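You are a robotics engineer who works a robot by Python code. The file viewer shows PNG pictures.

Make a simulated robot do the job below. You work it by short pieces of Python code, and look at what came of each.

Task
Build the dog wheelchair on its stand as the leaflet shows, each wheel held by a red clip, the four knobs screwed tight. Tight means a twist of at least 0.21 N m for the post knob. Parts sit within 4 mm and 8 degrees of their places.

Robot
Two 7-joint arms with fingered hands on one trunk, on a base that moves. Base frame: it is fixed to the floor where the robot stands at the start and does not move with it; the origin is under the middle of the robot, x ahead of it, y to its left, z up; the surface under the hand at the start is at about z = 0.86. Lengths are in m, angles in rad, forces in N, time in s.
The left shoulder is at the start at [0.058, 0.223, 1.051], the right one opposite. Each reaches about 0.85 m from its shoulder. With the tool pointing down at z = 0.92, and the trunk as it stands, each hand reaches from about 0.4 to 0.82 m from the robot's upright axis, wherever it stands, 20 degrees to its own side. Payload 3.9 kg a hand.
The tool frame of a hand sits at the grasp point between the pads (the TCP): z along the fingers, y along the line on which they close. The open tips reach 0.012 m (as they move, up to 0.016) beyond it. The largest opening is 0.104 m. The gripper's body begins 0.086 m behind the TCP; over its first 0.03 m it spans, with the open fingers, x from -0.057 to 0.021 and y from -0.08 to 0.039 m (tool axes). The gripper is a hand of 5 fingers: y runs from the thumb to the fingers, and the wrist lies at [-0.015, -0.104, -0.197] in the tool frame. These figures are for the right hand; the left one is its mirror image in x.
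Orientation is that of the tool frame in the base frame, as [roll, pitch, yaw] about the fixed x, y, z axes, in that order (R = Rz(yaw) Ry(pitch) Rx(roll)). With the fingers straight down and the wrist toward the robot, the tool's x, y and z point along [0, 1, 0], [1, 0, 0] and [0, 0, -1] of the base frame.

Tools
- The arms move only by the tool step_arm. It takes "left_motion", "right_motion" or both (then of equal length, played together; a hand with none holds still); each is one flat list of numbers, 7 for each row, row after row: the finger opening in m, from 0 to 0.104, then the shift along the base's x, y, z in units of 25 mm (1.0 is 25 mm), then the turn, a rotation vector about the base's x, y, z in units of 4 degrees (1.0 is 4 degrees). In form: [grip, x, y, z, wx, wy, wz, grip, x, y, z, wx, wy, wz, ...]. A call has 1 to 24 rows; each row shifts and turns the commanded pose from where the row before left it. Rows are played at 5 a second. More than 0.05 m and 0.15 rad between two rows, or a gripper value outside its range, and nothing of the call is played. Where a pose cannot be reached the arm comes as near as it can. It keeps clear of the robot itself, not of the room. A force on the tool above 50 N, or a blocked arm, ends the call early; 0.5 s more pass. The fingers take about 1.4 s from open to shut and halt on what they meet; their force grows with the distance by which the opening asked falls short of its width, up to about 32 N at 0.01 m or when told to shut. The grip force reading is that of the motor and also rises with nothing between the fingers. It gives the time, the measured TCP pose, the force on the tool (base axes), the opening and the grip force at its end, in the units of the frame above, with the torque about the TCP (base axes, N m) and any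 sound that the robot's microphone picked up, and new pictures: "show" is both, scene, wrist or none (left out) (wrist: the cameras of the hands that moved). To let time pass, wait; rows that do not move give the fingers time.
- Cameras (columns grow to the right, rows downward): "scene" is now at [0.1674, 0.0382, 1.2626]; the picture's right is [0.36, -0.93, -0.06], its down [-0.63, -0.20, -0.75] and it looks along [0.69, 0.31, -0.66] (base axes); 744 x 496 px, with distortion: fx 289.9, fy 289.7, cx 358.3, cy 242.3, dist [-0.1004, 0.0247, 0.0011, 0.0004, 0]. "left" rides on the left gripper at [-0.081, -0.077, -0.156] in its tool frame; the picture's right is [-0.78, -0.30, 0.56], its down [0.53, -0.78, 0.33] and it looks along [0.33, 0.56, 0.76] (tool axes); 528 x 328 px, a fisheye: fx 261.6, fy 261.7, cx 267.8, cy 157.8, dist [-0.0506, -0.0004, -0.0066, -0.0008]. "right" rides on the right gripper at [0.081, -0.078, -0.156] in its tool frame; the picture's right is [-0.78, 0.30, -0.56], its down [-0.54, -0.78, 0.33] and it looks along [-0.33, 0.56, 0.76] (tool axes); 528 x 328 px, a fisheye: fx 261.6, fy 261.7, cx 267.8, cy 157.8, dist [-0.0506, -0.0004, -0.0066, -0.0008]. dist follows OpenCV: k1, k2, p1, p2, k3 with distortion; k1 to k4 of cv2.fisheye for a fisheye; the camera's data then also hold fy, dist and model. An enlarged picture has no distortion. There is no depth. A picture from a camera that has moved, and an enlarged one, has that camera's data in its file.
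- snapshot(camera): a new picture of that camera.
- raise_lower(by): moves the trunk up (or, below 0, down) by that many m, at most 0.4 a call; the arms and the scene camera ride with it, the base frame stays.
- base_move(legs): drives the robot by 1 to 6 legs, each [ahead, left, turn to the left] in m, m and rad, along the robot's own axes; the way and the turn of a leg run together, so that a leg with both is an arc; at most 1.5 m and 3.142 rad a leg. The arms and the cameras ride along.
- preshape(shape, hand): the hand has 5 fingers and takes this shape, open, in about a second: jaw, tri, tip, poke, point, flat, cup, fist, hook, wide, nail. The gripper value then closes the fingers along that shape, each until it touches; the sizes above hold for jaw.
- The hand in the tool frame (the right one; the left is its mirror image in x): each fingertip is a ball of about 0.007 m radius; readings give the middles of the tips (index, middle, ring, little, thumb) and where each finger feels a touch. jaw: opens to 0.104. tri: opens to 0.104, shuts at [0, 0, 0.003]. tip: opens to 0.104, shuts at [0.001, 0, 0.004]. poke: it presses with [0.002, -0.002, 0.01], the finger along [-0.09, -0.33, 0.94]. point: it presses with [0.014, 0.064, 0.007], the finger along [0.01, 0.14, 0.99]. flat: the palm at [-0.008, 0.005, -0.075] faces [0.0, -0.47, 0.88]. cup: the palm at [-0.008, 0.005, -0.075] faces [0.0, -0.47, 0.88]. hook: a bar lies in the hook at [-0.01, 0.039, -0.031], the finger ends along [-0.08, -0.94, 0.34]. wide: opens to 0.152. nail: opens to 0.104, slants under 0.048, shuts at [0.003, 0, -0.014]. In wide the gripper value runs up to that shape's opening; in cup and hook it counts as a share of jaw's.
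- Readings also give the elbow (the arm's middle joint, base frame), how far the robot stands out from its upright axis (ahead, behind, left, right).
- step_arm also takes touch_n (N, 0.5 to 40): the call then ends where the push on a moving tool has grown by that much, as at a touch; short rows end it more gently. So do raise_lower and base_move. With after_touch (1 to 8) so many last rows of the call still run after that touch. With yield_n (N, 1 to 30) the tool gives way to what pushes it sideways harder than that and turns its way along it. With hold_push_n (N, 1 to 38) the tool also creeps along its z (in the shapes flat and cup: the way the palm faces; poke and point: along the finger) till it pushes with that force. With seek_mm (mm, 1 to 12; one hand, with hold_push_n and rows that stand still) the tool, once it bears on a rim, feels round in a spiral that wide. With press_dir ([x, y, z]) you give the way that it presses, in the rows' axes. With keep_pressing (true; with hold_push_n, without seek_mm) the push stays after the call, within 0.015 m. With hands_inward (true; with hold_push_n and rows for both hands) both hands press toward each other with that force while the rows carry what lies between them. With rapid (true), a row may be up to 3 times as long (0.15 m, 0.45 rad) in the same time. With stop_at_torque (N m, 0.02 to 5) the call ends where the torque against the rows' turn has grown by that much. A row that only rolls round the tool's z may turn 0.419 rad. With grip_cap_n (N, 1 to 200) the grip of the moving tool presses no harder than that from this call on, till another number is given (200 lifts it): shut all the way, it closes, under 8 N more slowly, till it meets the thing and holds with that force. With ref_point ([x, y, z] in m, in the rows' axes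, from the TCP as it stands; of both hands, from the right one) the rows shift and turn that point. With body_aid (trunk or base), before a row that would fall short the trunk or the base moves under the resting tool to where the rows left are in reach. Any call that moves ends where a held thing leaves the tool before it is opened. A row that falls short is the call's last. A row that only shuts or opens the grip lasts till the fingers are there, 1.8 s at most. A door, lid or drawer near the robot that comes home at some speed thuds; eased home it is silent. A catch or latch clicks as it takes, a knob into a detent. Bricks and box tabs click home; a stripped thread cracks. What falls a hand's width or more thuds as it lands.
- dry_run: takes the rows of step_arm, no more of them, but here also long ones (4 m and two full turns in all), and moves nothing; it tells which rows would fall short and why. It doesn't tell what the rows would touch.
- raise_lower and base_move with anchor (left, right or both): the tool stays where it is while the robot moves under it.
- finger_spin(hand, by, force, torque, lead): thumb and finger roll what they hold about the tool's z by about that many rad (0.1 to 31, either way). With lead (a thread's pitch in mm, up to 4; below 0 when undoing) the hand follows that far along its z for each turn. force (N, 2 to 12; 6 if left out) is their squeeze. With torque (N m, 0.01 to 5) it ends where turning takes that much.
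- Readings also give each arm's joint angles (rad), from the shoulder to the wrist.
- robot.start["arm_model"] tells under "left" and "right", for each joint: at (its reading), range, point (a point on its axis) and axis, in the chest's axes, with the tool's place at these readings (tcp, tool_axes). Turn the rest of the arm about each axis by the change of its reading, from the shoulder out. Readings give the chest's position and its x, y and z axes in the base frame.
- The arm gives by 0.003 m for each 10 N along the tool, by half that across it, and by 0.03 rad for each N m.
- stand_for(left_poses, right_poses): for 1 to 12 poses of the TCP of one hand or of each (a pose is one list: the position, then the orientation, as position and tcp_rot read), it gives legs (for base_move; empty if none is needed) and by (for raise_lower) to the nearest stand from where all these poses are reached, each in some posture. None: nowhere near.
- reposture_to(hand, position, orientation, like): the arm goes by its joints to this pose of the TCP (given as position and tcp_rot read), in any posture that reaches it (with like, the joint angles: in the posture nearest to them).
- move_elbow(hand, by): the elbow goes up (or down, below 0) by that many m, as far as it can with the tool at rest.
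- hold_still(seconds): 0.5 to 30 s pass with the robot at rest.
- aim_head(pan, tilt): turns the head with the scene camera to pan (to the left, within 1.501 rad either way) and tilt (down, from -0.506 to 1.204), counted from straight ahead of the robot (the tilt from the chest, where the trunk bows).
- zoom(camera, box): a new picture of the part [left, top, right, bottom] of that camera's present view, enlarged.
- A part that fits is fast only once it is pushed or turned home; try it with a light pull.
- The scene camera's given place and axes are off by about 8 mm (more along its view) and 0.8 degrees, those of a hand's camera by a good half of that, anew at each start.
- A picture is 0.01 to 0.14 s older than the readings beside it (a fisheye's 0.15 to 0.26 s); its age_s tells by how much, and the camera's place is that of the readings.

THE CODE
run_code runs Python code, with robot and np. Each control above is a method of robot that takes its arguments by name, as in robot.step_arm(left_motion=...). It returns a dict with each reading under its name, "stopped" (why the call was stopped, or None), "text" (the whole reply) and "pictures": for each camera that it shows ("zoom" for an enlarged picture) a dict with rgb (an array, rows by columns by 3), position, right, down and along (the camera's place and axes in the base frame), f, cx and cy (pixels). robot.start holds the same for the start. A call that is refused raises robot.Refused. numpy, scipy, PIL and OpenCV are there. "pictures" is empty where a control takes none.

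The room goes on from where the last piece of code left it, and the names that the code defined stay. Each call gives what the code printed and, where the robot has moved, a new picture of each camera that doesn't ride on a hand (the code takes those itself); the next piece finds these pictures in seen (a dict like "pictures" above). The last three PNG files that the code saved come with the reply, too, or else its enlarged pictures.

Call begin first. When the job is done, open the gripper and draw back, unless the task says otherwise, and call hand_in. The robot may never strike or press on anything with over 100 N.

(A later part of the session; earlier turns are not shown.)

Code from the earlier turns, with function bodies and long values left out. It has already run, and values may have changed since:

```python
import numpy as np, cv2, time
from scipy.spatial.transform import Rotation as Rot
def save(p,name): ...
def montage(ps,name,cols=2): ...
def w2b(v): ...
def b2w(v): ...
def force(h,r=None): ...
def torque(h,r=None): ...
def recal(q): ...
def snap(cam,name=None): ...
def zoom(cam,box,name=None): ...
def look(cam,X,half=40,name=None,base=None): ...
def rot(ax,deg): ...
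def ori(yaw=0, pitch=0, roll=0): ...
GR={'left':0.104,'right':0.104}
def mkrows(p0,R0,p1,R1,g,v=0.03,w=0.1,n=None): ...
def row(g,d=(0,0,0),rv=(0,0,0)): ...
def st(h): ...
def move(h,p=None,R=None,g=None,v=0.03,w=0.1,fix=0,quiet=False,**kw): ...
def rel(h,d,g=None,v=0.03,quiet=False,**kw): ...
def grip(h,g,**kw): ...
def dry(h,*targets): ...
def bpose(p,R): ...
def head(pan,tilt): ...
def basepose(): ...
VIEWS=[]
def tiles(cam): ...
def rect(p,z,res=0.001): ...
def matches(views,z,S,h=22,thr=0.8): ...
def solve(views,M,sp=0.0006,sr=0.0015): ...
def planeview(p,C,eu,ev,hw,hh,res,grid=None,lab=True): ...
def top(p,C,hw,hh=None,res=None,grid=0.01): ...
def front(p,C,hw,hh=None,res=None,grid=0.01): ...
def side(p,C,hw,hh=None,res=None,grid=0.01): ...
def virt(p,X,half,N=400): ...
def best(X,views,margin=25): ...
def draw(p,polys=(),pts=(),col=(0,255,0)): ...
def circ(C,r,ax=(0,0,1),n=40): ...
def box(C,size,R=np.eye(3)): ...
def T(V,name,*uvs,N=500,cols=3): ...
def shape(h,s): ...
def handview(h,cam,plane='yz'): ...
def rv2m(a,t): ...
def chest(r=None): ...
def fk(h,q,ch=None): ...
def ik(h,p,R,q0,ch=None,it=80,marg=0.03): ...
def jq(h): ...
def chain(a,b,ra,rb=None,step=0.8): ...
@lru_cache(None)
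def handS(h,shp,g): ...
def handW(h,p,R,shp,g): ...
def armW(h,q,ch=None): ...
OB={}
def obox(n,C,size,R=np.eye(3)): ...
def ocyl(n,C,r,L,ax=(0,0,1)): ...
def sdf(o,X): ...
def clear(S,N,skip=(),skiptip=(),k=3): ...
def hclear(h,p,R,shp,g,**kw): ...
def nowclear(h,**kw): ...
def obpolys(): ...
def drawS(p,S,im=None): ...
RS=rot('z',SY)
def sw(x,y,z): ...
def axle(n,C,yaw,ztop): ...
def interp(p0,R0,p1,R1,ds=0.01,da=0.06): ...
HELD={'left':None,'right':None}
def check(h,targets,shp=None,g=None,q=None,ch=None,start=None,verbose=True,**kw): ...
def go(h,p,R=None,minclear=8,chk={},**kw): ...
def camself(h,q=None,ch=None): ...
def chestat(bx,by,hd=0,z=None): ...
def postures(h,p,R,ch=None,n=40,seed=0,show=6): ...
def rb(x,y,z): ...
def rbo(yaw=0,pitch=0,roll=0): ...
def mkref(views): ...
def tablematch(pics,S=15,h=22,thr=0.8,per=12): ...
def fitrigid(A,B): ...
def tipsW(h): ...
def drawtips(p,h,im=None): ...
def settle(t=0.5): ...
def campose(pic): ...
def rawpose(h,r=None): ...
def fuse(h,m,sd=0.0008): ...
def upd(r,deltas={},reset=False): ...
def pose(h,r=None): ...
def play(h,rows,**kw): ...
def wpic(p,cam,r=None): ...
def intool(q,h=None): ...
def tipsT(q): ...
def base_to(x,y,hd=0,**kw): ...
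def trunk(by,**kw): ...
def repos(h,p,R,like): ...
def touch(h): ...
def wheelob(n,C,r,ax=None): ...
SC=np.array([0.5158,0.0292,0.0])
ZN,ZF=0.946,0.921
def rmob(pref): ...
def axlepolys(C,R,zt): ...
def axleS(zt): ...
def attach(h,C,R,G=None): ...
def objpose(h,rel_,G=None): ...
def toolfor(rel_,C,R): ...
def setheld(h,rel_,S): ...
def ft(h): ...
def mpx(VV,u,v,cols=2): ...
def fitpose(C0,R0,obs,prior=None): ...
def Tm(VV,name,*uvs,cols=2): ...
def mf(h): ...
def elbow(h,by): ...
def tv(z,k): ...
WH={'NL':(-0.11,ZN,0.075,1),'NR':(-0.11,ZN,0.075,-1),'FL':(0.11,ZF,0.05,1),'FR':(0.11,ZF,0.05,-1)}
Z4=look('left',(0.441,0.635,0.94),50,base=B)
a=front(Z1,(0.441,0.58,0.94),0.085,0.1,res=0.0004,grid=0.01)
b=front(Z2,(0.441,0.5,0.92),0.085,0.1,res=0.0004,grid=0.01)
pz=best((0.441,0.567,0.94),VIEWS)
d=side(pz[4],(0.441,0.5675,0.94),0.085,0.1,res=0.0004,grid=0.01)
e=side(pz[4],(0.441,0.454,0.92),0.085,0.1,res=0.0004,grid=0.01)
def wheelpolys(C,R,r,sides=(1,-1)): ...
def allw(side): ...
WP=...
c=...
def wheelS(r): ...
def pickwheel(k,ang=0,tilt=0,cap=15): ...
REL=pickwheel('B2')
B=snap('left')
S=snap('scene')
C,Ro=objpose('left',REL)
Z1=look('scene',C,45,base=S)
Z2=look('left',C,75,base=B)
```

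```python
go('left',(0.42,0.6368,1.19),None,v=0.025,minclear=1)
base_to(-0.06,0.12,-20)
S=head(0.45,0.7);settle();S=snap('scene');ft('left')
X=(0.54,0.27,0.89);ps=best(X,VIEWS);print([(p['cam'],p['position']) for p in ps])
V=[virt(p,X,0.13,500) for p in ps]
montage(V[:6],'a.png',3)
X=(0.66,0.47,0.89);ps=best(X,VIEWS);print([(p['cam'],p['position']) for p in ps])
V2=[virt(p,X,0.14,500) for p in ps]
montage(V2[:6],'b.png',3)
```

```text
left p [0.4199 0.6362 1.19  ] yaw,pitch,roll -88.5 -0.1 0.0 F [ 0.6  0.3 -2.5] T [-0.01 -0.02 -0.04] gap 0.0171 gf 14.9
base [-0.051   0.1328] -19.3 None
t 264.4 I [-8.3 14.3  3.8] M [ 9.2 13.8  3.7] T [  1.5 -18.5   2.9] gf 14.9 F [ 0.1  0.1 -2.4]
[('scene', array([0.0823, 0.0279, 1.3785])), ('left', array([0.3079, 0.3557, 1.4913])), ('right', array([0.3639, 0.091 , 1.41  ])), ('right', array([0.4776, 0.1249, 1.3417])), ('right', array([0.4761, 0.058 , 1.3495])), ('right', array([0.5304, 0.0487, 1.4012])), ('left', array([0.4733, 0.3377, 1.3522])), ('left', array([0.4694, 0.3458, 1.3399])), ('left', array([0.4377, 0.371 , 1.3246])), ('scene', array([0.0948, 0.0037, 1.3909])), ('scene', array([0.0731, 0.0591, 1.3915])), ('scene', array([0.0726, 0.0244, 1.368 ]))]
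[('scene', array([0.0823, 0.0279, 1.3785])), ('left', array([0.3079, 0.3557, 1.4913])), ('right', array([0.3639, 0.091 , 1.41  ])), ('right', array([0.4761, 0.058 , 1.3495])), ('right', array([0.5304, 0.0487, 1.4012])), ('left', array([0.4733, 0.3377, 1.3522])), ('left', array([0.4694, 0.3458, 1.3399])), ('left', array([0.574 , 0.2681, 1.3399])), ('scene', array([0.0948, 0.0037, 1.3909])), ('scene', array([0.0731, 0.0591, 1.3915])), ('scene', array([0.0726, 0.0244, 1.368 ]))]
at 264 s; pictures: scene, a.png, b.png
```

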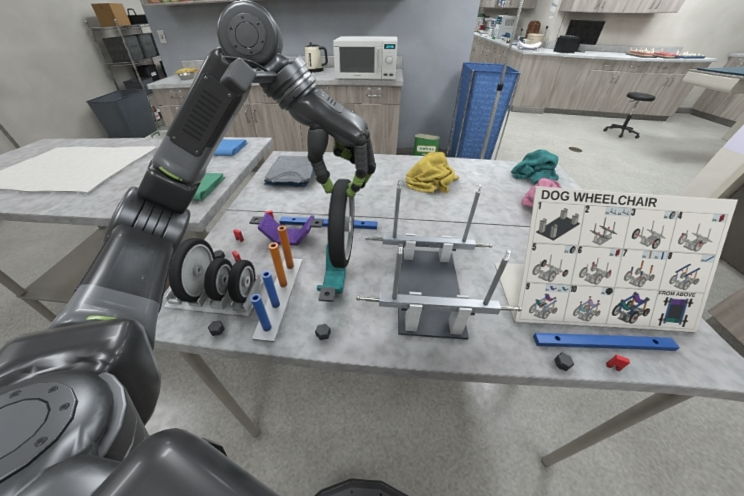

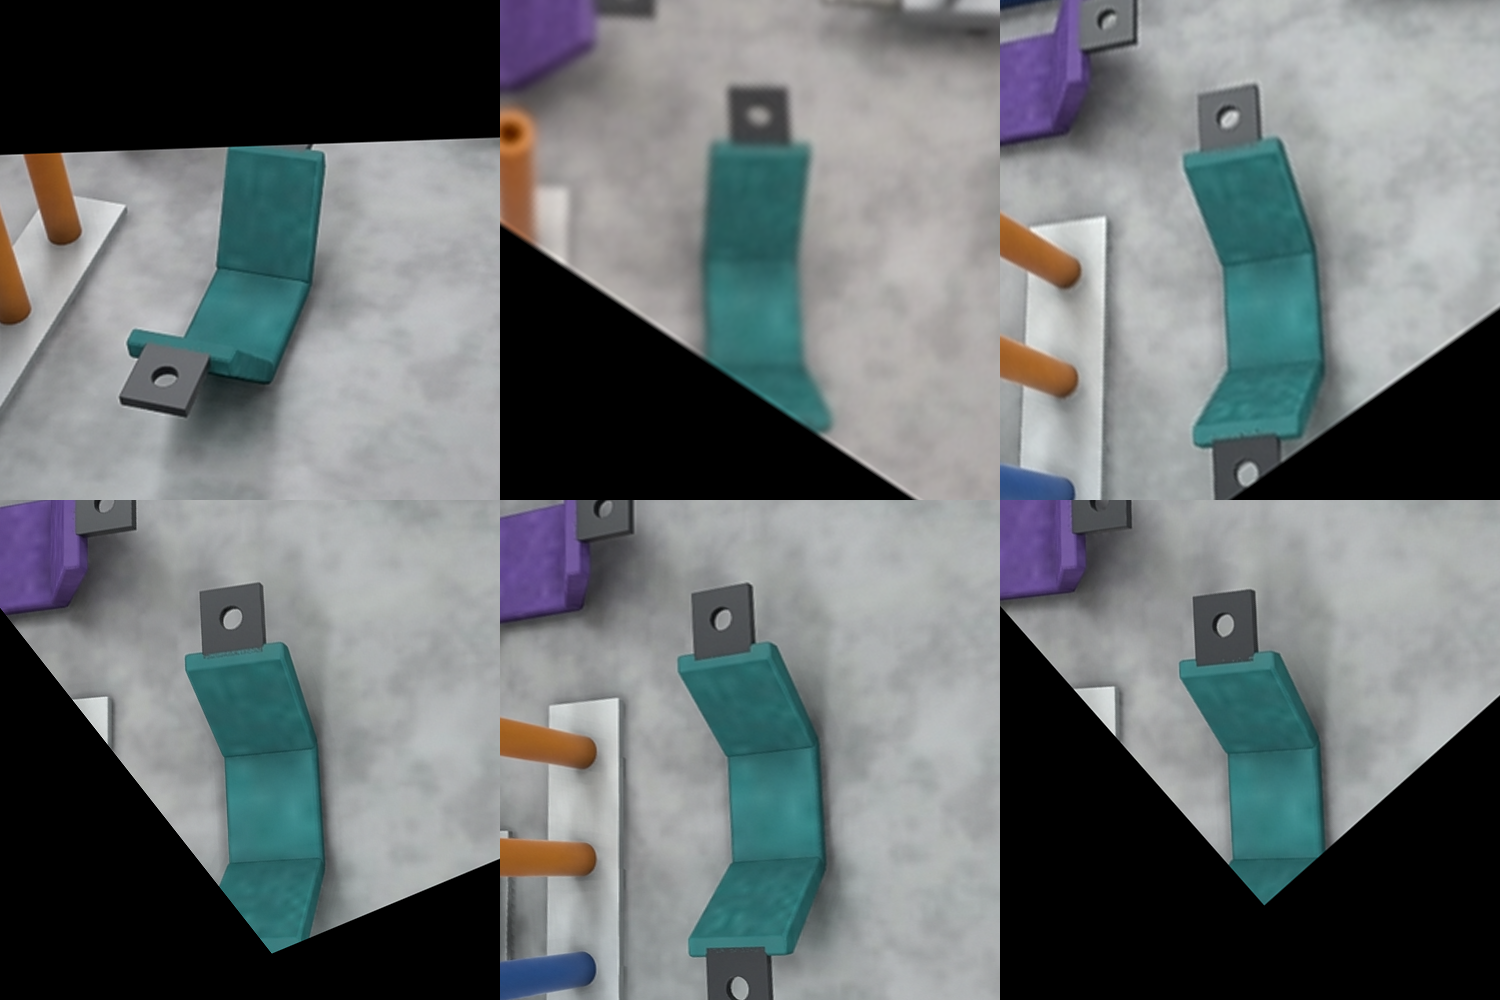

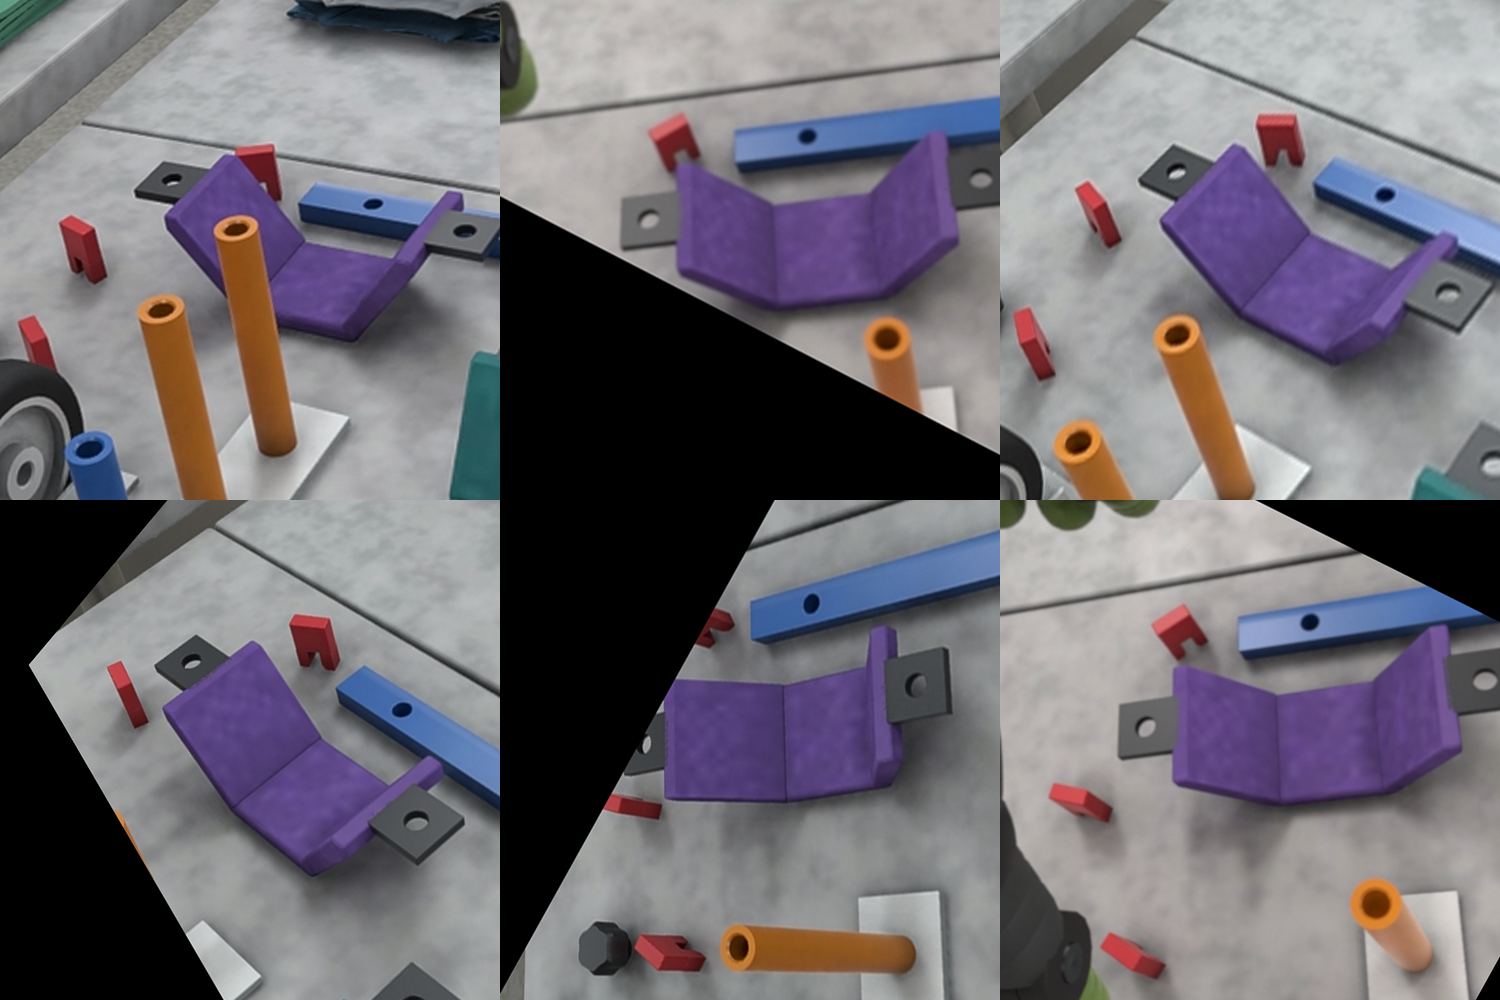

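```python
TH_far=T(V,'teal far hole',(759,115),(1228,117),(231,617),(720,618),(1224,624))
TH_near=T(V,'teal near hole',(165,376),(1246,472),(739,987))
T(V,'teal top far-right corner',(325,151),(809,143),(1281,138),(285,642),(772,642),(1277,651))
T(V,'teal top far-left corner',(712,143),(1184,153),(186,655),(679,656),(1180,661))
T(V,'teal floor far-left',(217,267),(1224,265),(225,757),(728,756),(1228,752))
T(V,'teal floor near-left',(1229,372),(230,862),(732,862),(1232,859))
PH_L=T(V2,'purple L hole',(173,179),(650,218),(1177,170),(193,661),(1146,727))
PH_R=T(V2,'purple R hole',(465,230),(981,178),(1448,292),(416,820),(917,684),(1485,679))
T(V2,'purple top L far',(230,155),(680,163),(1237,145),(253,641),(1176,667))
T(V2,'purple top L near',(165,211),(678,268),(1161,220),(164,708),(1174,783))
T(V2,'rail hole L',(374,204),(808,135),(1385,195),(402,709),(811,603),(1310,622))
T(V2,'rail end near top',(299,203),(737,160),(1314,181),(337,686),(753,628),(1242,648))
T(V2,'clip c top',(256,149),(669,123),(1278,119),(311,620),(1170,617))
T(V2,'clip b top',(73,222),(1090,192),(118,668),(1072,795))
T(V2,'clip a top',(31,323),(1025,320),(655,945),(1119,948))
```

```text
teal far hole [0.6018 0.2701 0.9232] err [0.2 0.7 0.9 1.1 0.5]
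teal near hole [0.4228 0.2603 0.9234] err [0.3 0.7 0.5]
teal top far-right corner [0.5875 0.2428 0.9223] err [1.3 1.3 1.3 1.  0.5 1. ]
teal top far-left corner [0.5847 0.294  0.9228] err [0.4 0.4 0.9 0.8 0.4]
teal floor far-left [0.5393 0.2906 0.8727] err [0.2 0.4 0.8 0.7 0.1]
teal floor near-left [0.4817 0.2888 0.8702] err [1.  1.3 1.2 0.6]
purple L hole [0.6657 0.5191 0.9247] err [0.4 0.2 1.2 0.9 0.3]
purple R hole [0.6702 0.3399 0.9251] err [0.1 0.5 1.  0.8 0.8 0.7]
purple top L far [0.6992 0.5028 0.9242] err [1.5 0.8 1.4 1.2 0.6]
purple top L near [0.6321 0.5012 0.9261] err [1.3 0.6 1.1 1.3 0.7]
rail hole L [0.7432 0.4373 0.8758] err [0.9 0.6 1.3 0.8 0.4 0.8]
rail end near top [0.7336 0.4819 0.8735] err [1.3 0.9 2.4 1.7 3.4 2. ]
clip c top [0.7479 0.5183 0.8965] err [0.8 0.9 1.3 0.6 0.6]
clip b top [0.64   0.5756 0.9009] err [2.3 0.6 3.3 2.8]
clip a top [0.5526 0.5409 0.8959] err [2.2 1.9 3.8 0.2]
at 264 s; pictures: none, as the robot has not moved
```

```python
obox('teal',(0.5123,0.2652,0.893),(0.15,0.052,0.064),rot('z',3.1));obox('tealtabs',(0.5123,0.2652,0.921),(0.21,0.03,0.006),rot('z',3.1))
obox('purple',(0.668,0.4295,0.893),(0.067,0.15,0.064),rot('z',1.4));obox('purpletabs',(0.668,0.4295,0.922),(0.03,0.21,0.006),rot('z',1.4))
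obox('railL',(0.7445,0.327,0.869),(0.022,0.31,0.016),rot('z',0.7))
for n,c in(('clipA',(0.552,0.540)),('clipB',(0.641,0.577)),('clipC',(0.748,0.518))): ocyl(n,(*c,0.879),0.014,0.036)
p,R=toolfor(REL,sw(-0.11,0.187,ZN+0.15),RS)
go('left',p,R,v=0.02)
p,R=toolfor(REL,sw(-0.11,0.187,ZN+0.03),RS)
go('left',p,R,v=0.02,minclear=5)
settle();B=snap('left');S=snap('scene');C,Ro=objpose('left',REL)
Z1=look('scene',C,48,base=S);Z2=look('left',C,75,base=B);Z3=look('scene',C+[0,-0.02,-0.01],18,base=S)
stubs=[np.array([sw(sx,s*0.12,z),sw(sx,s*0.166,z)]) for sx,z,r,s in WH.values()]
VV=[Z1,Z2,Z3]
montage([draw(Z1,wheelpolys(C,Ro,0.075,(-1,))+stubs),draw(Z2,wheelpolys(C,Ro,0.075,(1,))+stubs),draw(Z3,wheelpolys(C,Ro,0.075,(-1,))+stubs)],'a.png')
```

```text
left p [0.4016 0.2135 1.1649] yaw,pitch,roll -88.6 0.4 0.1 F [-0.3 -0.  -1.8] T [-0.05 -0.01 -0.01] gap 0.0171 gf 15.2
left p [0.4019 0.2135 1.0456] yaw,pitch,roll -88.9 -0.3 0.4 F [-0.1  0.5 -1. ] T [ 0.01  0.03 -0.01] gap 0.0171 gf 15.1
at 267 s; pictures: scene, a.png
```

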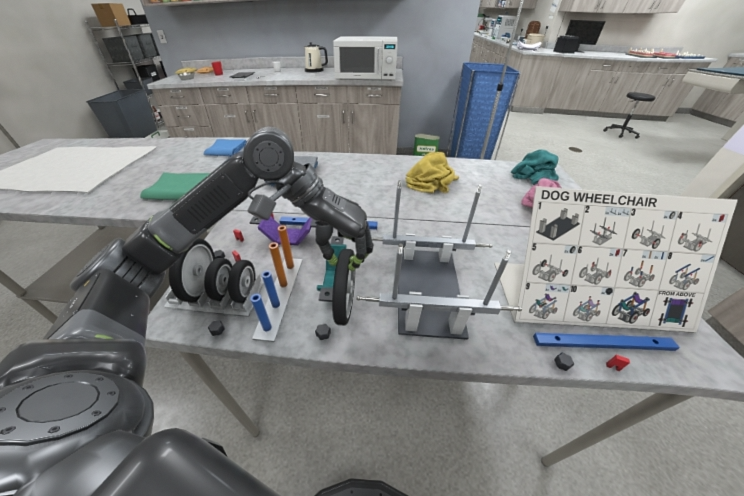

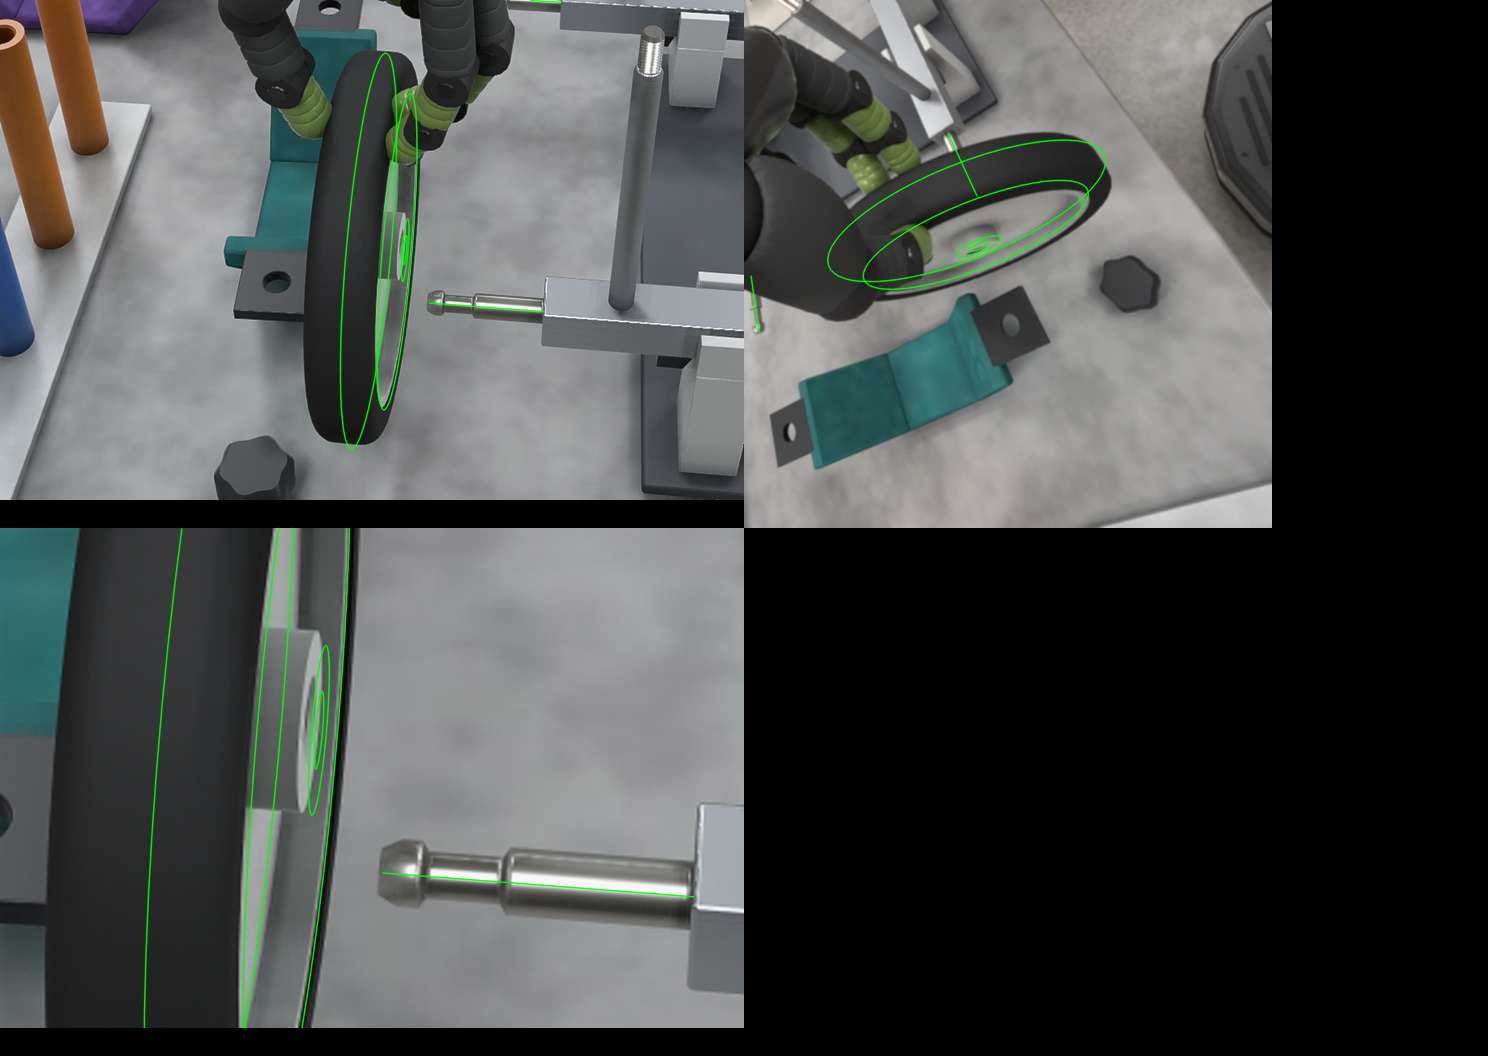

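```python
C1,R1=fitpose(C,Ro,[((0,-0.013,0),mpx(VV,311,721)),((0,0.013,0),mpx(VV,979,250))],prior=[0.002,0.003,0.002,0.02,0.001,0.02])
REL=attach('left',C1,R1)
p,R=toolfor(REL,sw(-0.11,0.183,ZN),RS)
move('left',p,R,v=0.008,touch_n=3)
settle();S=snap('scene');C,Ro=objpose('left',REL)
Z3=look('scene',C+[0,-0.02,0],18,base=S);F0=mf('left');print(F0)
save(draw(Z3,[np.array([sw(-0.11,0.12,ZN),sw(-0.11,0.175,ZN)])]),'a.png')
```

```text
fit dC [0.6 1.5 0.3] drot [-0.1 -0.   0.1] res [0.5 0.5]
left p [0.401  0.2075 1.0151] yaw,pitch,roll -88.2 -0.1 -0.1 F [ 0.4 -0.7 -1.6] T [-0.01  0.   -0.02] gap 0.0174 gf 14.8
[-0.12  0.1  -2.  ]
at 270 s; pictures: scene, a.png
```

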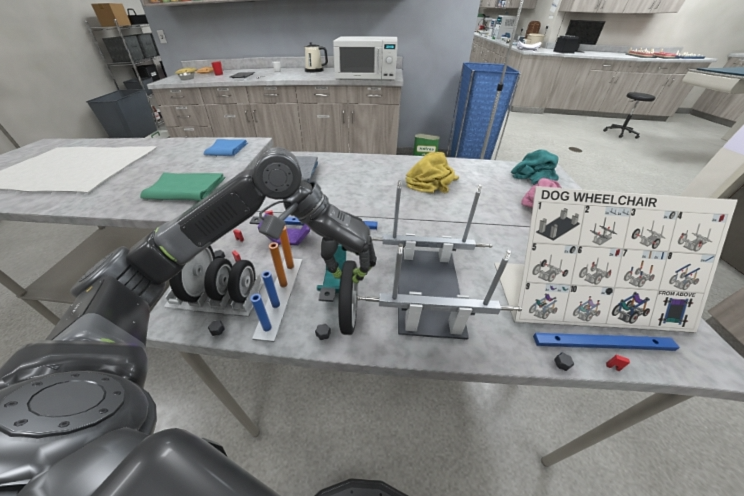

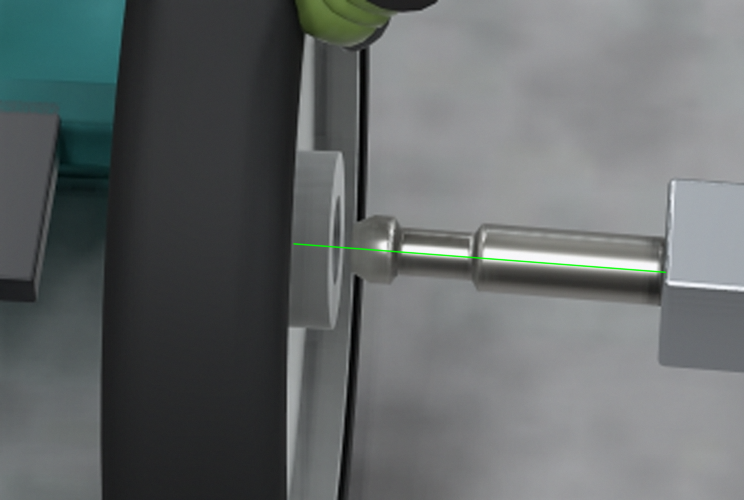

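```python
AX=RS[:,1]
rel('left',(-0.0006,0,-0.0005),quiet=True)
rel('left',-AX*0.012,v=0.002,touch_n=2.5)
settle();print(mf('left'));ft('left');Za=look('scene',sw(-0.11,0.16,ZN+0.01),40);C,Ro=objpose('left',REL)
save(draw(Za,wheelpolys(C,Ro,0.075,(-1,))),'a.png')
```

```text
left p [0.4006 0.1956 1.0146] yaw,pitch,roll -88.2 -0.3 -0.2 F [ 0.9  1.8 -0.8] T [ 0.09  0.02 -0.03] gap 0.0163 gf 14.8
[-0.36  1.    0.11]
t 272.2 I [-9.  13.3  4.4] M [ 8.4 13.8  3.2] T [  1.8 -18.8   3.2] gf 14.9 F [-0.   1.5 -0.8]
at 272 s; pictures: scene, a.png
```

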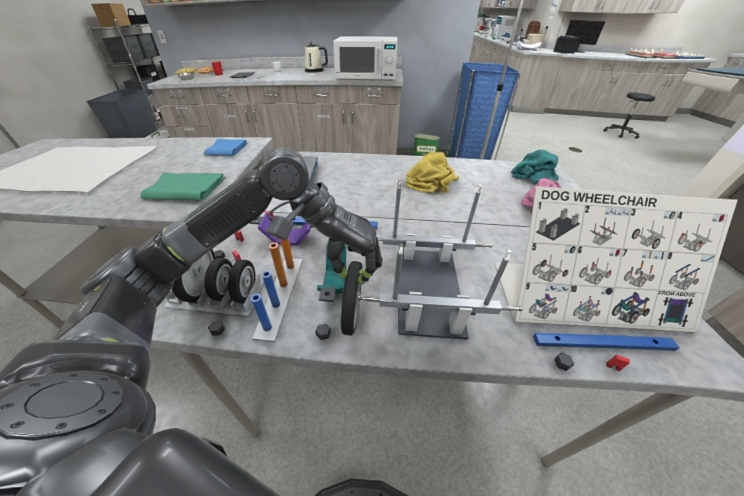

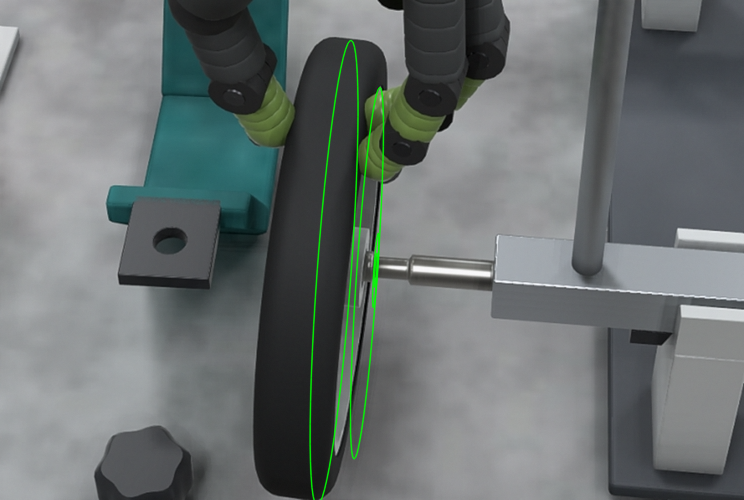

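```python
for d in [(0,0,0.0012),(0,0,0.0008)]:
    rel('left',d,quiet=True);settle(1.0);print(mf('left'),torque('left').round(2))
Za=look('scene',sw(-0.11,0.16,ZN+0.01),40);C,Ro=objpose('left',REL)
save(draw(Za,wheelpolys(C,Ro,0.075,(-1,))),'a.png')
```

```text
[ 0.18  1.21 -0.56] [ 0.07 -0.02  0.  ]
[-0.02  0.16 -1.99] [ 0.01 -0.04  0.02]
at 275 s; pictures: scene, a.png
```

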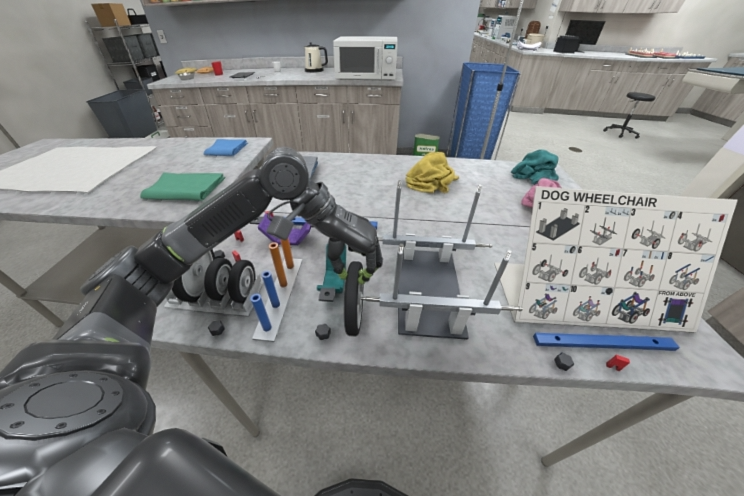

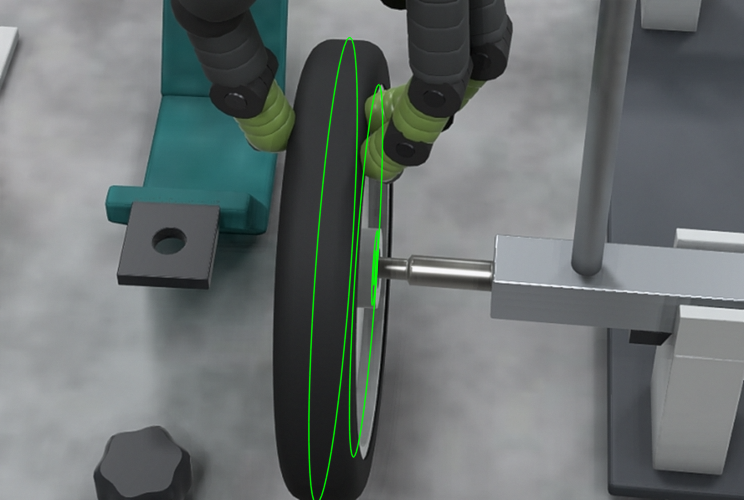

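```python
def slide(h,dirn,dist,F0,step=0.003,gain=0.0005,fmax=3.0,dead=0.35):
    dirn=np.array(dirn,float);done=0;corr=np.zeros(3);tries=0
    while done<dist-1e-5 and tries<40:
        tries+=1
        F=mf(h)-F0;ax=-(F@dirn);lat=F-(F@dirn)*dirn
        c=np.where(np.abs(lat)>dead,lat*gain,0);c=np.clip(c,-0.0012,0.0012)
        s=min(step,dist-done) if ax<0.8 else (0.001 if ax<1.5 else 0)
        if ax>fmax or (s==0 and np.linalg.norm(c)<1e-4): print('blocked',ax);break
        play(h,[row(GR[h],dirn*s+c)]+[row(GR[h])]*4);done+=s;corr+=c
        print('  %.1f mm'%(done*1000),'dF',(mf(h)-F0).round(1),'corr',(corr*1000).round(1))
    return done
slide('left',-AX,0.026,F0)
print(nowclear('left'))
Za=look('scene',sw(-0.11,0.15,ZN+0.02),45);C,Ro=objpose('left',REL);print(RS.T@(C-SC))
save(draw(Za,wheelpolys(C,Ro,0.075,(-1,))),'a.png')
```

```text
3.0 mm dF [ 0.3 -0.1  0.1] corr [0. 0. 0.]
  6.0 mm dF [ 0.  -0.4 -0. ] corr [0. 0. 0.]
  9.0 mm dF [-0.  -0.   0.1] corr [0. 0. 0.]
  12.0 mm dF [0.3 0.  0.1] corr [0. 0. 0.]
  15.0 mm dF [ 0.3 -0.2  0.1] corr [0. 0. 0.]
  18.0 mm dF [-0.1  0.1  0.8] corr [0. 0. 0.]
  21.0 mm dF [ 0.3 -0.2  0.3] corr [0.  0.  0.4]
  24.0 mm dF [-0.3 -0.4 -0.2] corr [0.  0.  0.4]
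  26.0 mm dF [-0.  -0.   0.5] corr [0.  0.  0.4]
([(4, 'A1postL', 'finger'), (50, 'A1bar', 'tipF'), (55, 'A1stubL', 'tipF')], [(91, 'whB1', 'upper'), (109, 'tubeB1', 'elbow'), (122, 'whS2', 'upper')])
[-0.111   0.145   0.9476]
at 285 s; pictures: scene, a.png
```

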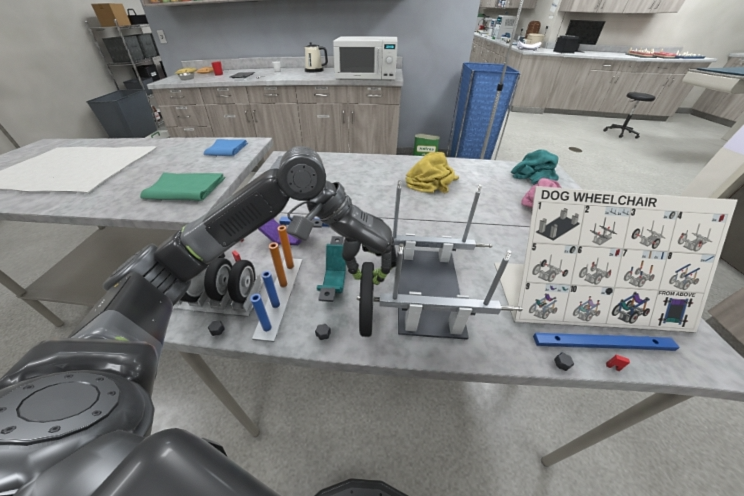

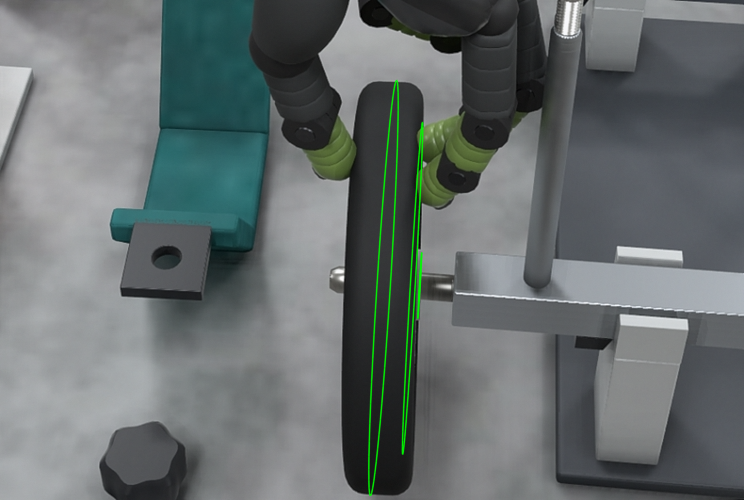

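```python
def roll_about(h,C,axis,deg,n=6,**kw):
    p0,R0=pose(h);rows=[];pp,RR=p0,R0
    for t in np.linspace(0,1,n+1)[1:]:
        Q=Rot.from_rotvec(np.array(axis)*np.radians(deg)*t).as_matrix();p=C+Q@(p0-C);R=Q@R0
        rows+=mkrows(pp,RR,p,R,GR[h],n=1);pp,RR=p,R
    r=play(h,rows,**kw);st(h);return r
def rolltarget(h,C,axis,deg):
    p0,R0=pose(h);Q=Rot.from_rotvec(np.array(axis)*np.radians(deg)).as_matrix();return C+Q@(p0-C),Q@R0
C=objpose('left',REL)[0];HELD['left']=None
for dg in(25,-35):
    p,R=rolltarget('left',C,AX,dg);check('left',[(p,R),(p-AX*0.013,R)],g=0.034);print(dry('left',(p,R)).split('\n')[0])
```

```text
to [0.43 0.17 1.01] ik True hand (-3, 'A1postL', 'finger') arm (78, 'tubeB1', 'elbow')  cam 37 q [ 1.    0.74 -0.67  1.48  1.79 -1.67 -0.43]
 to [0.431 0.157 1.01 ] ik True hand (10, 'A1postL', 'tipF') arm (72, 'tubeB1', 'upper')  cam 37 q [ 1.01  0.71 -0.68  1.47  1.78 -1.66 -0.42]
every row is in reach
 to [0.362 0.169 1.004] ik False hand (-3, 'A1postL', 'finger') arm (92, 'whB1', 'upper')  cam 43 q [ 0.65  1.01 -0.63  2.48  0.86 -1.26 -0.24]
 to [0.362 0.156 1.004] ik False hand (22, 'A1postL', 'curl') arm (94, 'whB1', 'upper')  cam 47 q [ 0.63  0.91 -0.6   2.48  0.82 -1.35 -0.25]
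every row is in reach
at 285 s; pictures: scene
```

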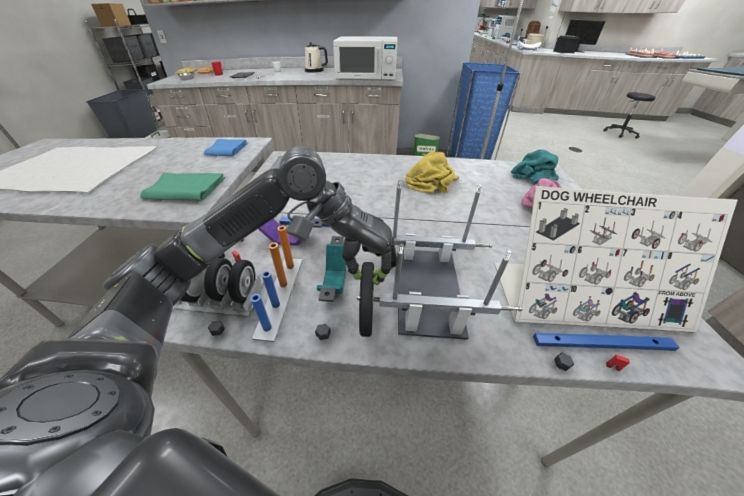

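```python
rel('left',AX*0.002,quiet=True)
C=objpose('left',REL)[0]
roll_about('left',C,AX,25,n=10);settle(0.8);print(mf('left'))
slide('left',-AX,0.017,F0)
Za=look('scene',sw(-0.11,0.14,ZN+0.0),25);C,Ro=objpose('left',REL);print(RS.T@(C-SC))
save(draw(Za,wheelpolys(C,Ro,0.075,(-1,))),'a.png')
```

```text
left p [0.4306 0.1721 1.0105] yaw,pitch,roll -88.3 -0.3 -25.2 F [-0.1  0.  -1.3] T [-0.01  0.01 -0.02] gap 0.0169 gf 14.6
[-0.05  0.08 -0.76]
  3.0 mm dF [-0.7  0.1  0.6] corr [0.  0.  0.6]
  6.0 mm dF [-0.6  0.1  0.5] corr [-0.3  0.   0.9]
  9.0 mm dF [-0.4 -0.3  0.8] corr [-0.7  0.   1.2]
  12.0 mm dF [ 0.  -0.   0.4] corr [-0.8  0.   1.6]
  15.0 mm dF [-0.3  0.   0.2] corr [-0.8  0.   1.8]
  17.0 mm dF [-0.6  1.1  0.7] corr [-0.8  0.   1.8]
[-0.1116  0.1299  0.9492]
at 296 s; pictures: scene, a.png
```

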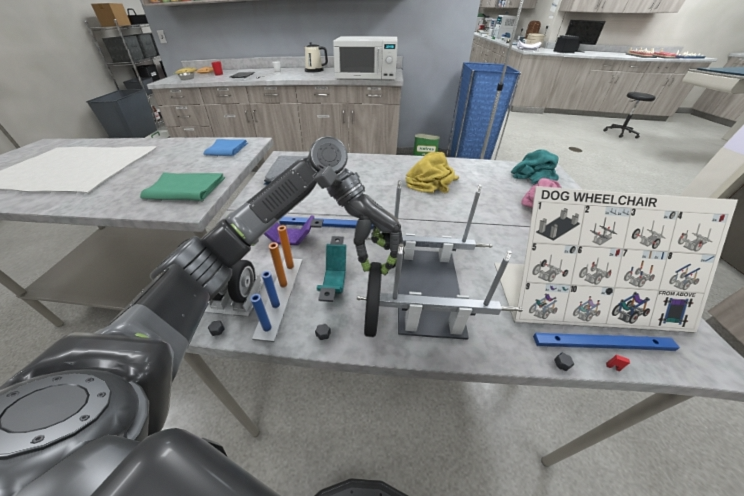

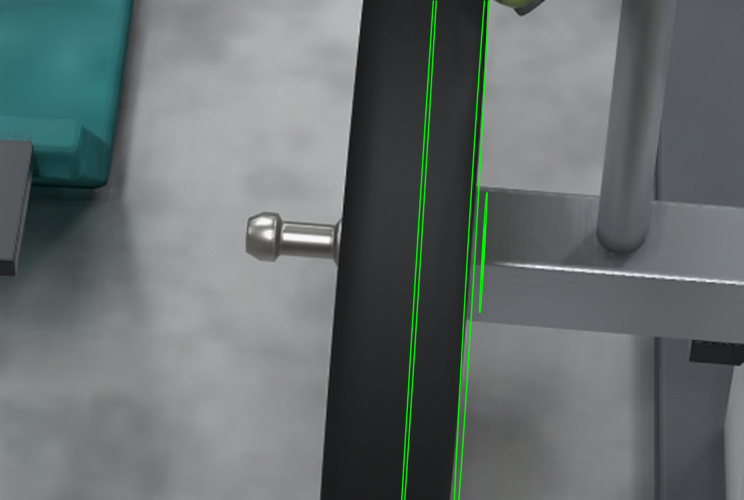

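```python
rel('left',AX*0.001,quiet=True)
grip('left',0.038)
wheelob('wNL',sw(-0.11,0.133,ZN),0.075)
p,R=pose('left');rel('left',-R[:,2]*0.035,v=0.01,touch_n=4)
go('left',(0.46,0.22,1.12),ori(-88),v=0.02)
settle();B=snap('left');Z2=look('left',sw(-0.11,0.15,ZN),25,base=B);Za=look('scene',sw(-0.11,0.14,ZN+0.0),25)
montage([draw(Za,wheelpolys(sw(-0.11,0.133,ZN),RS,0.075,(-1,))),draw(Z2,wheelpolys(sw(-0.11,0.133,ZN),RS,0.075,(1,))+stubs)],'a.png')
```

```text
left p [0.4297 0.1559 1.0119] yaw,pitch,roll -88.3 -0.3 -25.0 F [ 0.1 -0.2 -0.9] T [-0.03 -0.    0.01] gap 0.0384 gf 0.0
left p [0.4444 0.1565 1.0439] yaw,pitch,roll -88.3 -0.3 -25.0 F [-0.1 -0.3 -0.2] T [-0.03 -0.   -0.01] gap 0.0384 gf 0.1
left p [0.46   0.2206 1.1196] yaw,pitch,roll -87.8 0.0 -0.2 F [ 0.3  0.  -0.1] T [-0.   -0.01 -0.02] gap 0.0384 gf 0.1
at 303 s; pictures: scene, a.png
```

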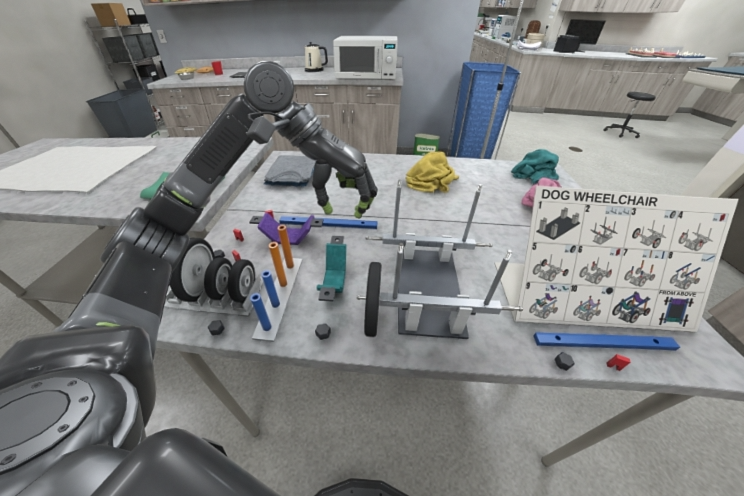

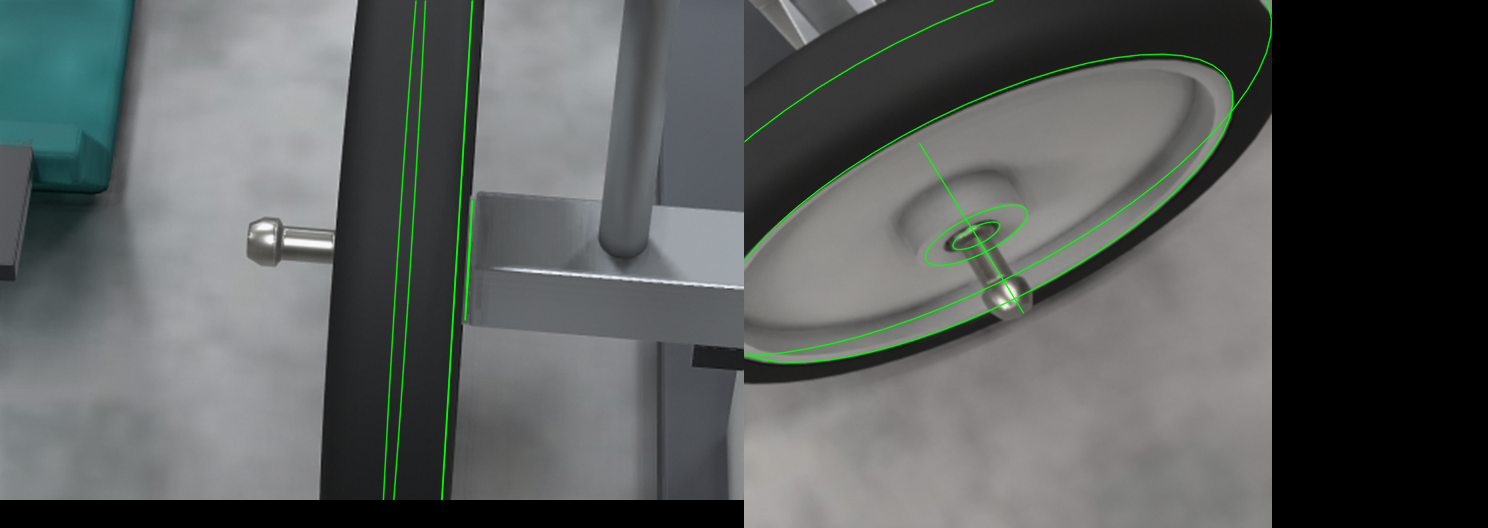

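```python
go('left',(0.42,0.23,1.15),ori(-88),v=0.03)
base_to(-0.05,0.5,-20)
go('left',(0.439,0.5805,1.08),ori(-88.7))
settle();S=snap('scene');Z1=look('scene',(0.44,0.55,0.94),45,base=S);B=snap('left');Z2=look('left',(0.44,0.58,0.95),60,base=B)
c,r=WP['B1'];montage([draw(Z1,wheelpolys(c,RS,r,(-1,))),draw(Z2,wheelpolys(c,RS,r,(1,)))],'a.png')
for b in[(-0.05,-0.05,-30),(-0.03,-0.1,-25),(0.0,-0.05,-30)]:
    ch=chestat(*b);print(b)
    postures('left',sw(-0.11,-0.18,1.015),ori(-90),ch,show=2);postures('left',sw(-0.11-0.03,-0.133,1.01),rot('y',-25)@ori(-90),ch,show=2)
```

```text
left p [0.42   0.2301 1.1498] yaw,pitch,roll -88.3 0.1 0.2 F [-0.7 -0.1  0. ] T [-0.02 -0.   -0.01] gap 0.0384 gf 0.1
base [-0.0483  0.5042] -20.1 None
left p [0.4388 0.5802 1.0786] yaw,pitch,roll -88.7 0.1 0.1 F [-0.1 -0.6 -0.1] T [-0.    0.02  0.  ] gap 0.0384 gf 0.0
(-0.05, -0.05, -30)
   (80, 'A1postR', 'fore') 48 [0.36 0.22 1.33] [-0.91  2.36  0.76  1.91  2.12 -0.51 -0.33]
   (80, 'A1postR', 'fore') 48 [0.37 0.24 1.29] [-1.07  2.27  0.99  1.91  1.92 -0.64 -0.21]
   (110, 'A1postR', 'fore') 48 [0.33 0.24 1.37] [-0.68  2.36  0.5   2.38 -2.41  0.52 -2.31]
   (110, 'A1postR', 'fore') 48 [0.32 0.22 1.4 ] [-0.61  2.46  0.4   2.38  0.59 -0.45  1.04]
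(-0.03, -0.1, -25)
   (80, 'A1postR', 'fore') 48 [0.33 0.18 1.38] [-0.73  2.48  0.5   2.   -0.56  0.36  2.38]
   (79, 'A1postR', 'fore') 48 [0.35 0.22 1.33] [ 2.25  0.82 -2.39  1.99 -1.01  0.52  2.75]
(0.0, -0.05, -30)
   (80, 'A1postR', 'fore') 48 [0.39 0.2  1.38] [-0.74  2.48  0.57  2.09  2.14 -0.31 -0.21]
   (79, 'A1postR', 'fore') 48 [0.39 0.2  1.38] [-0.74  2.49  0.56  2.09 -0.99  0.3   2.92]
at 308 s; pictures: scene, a.png
```

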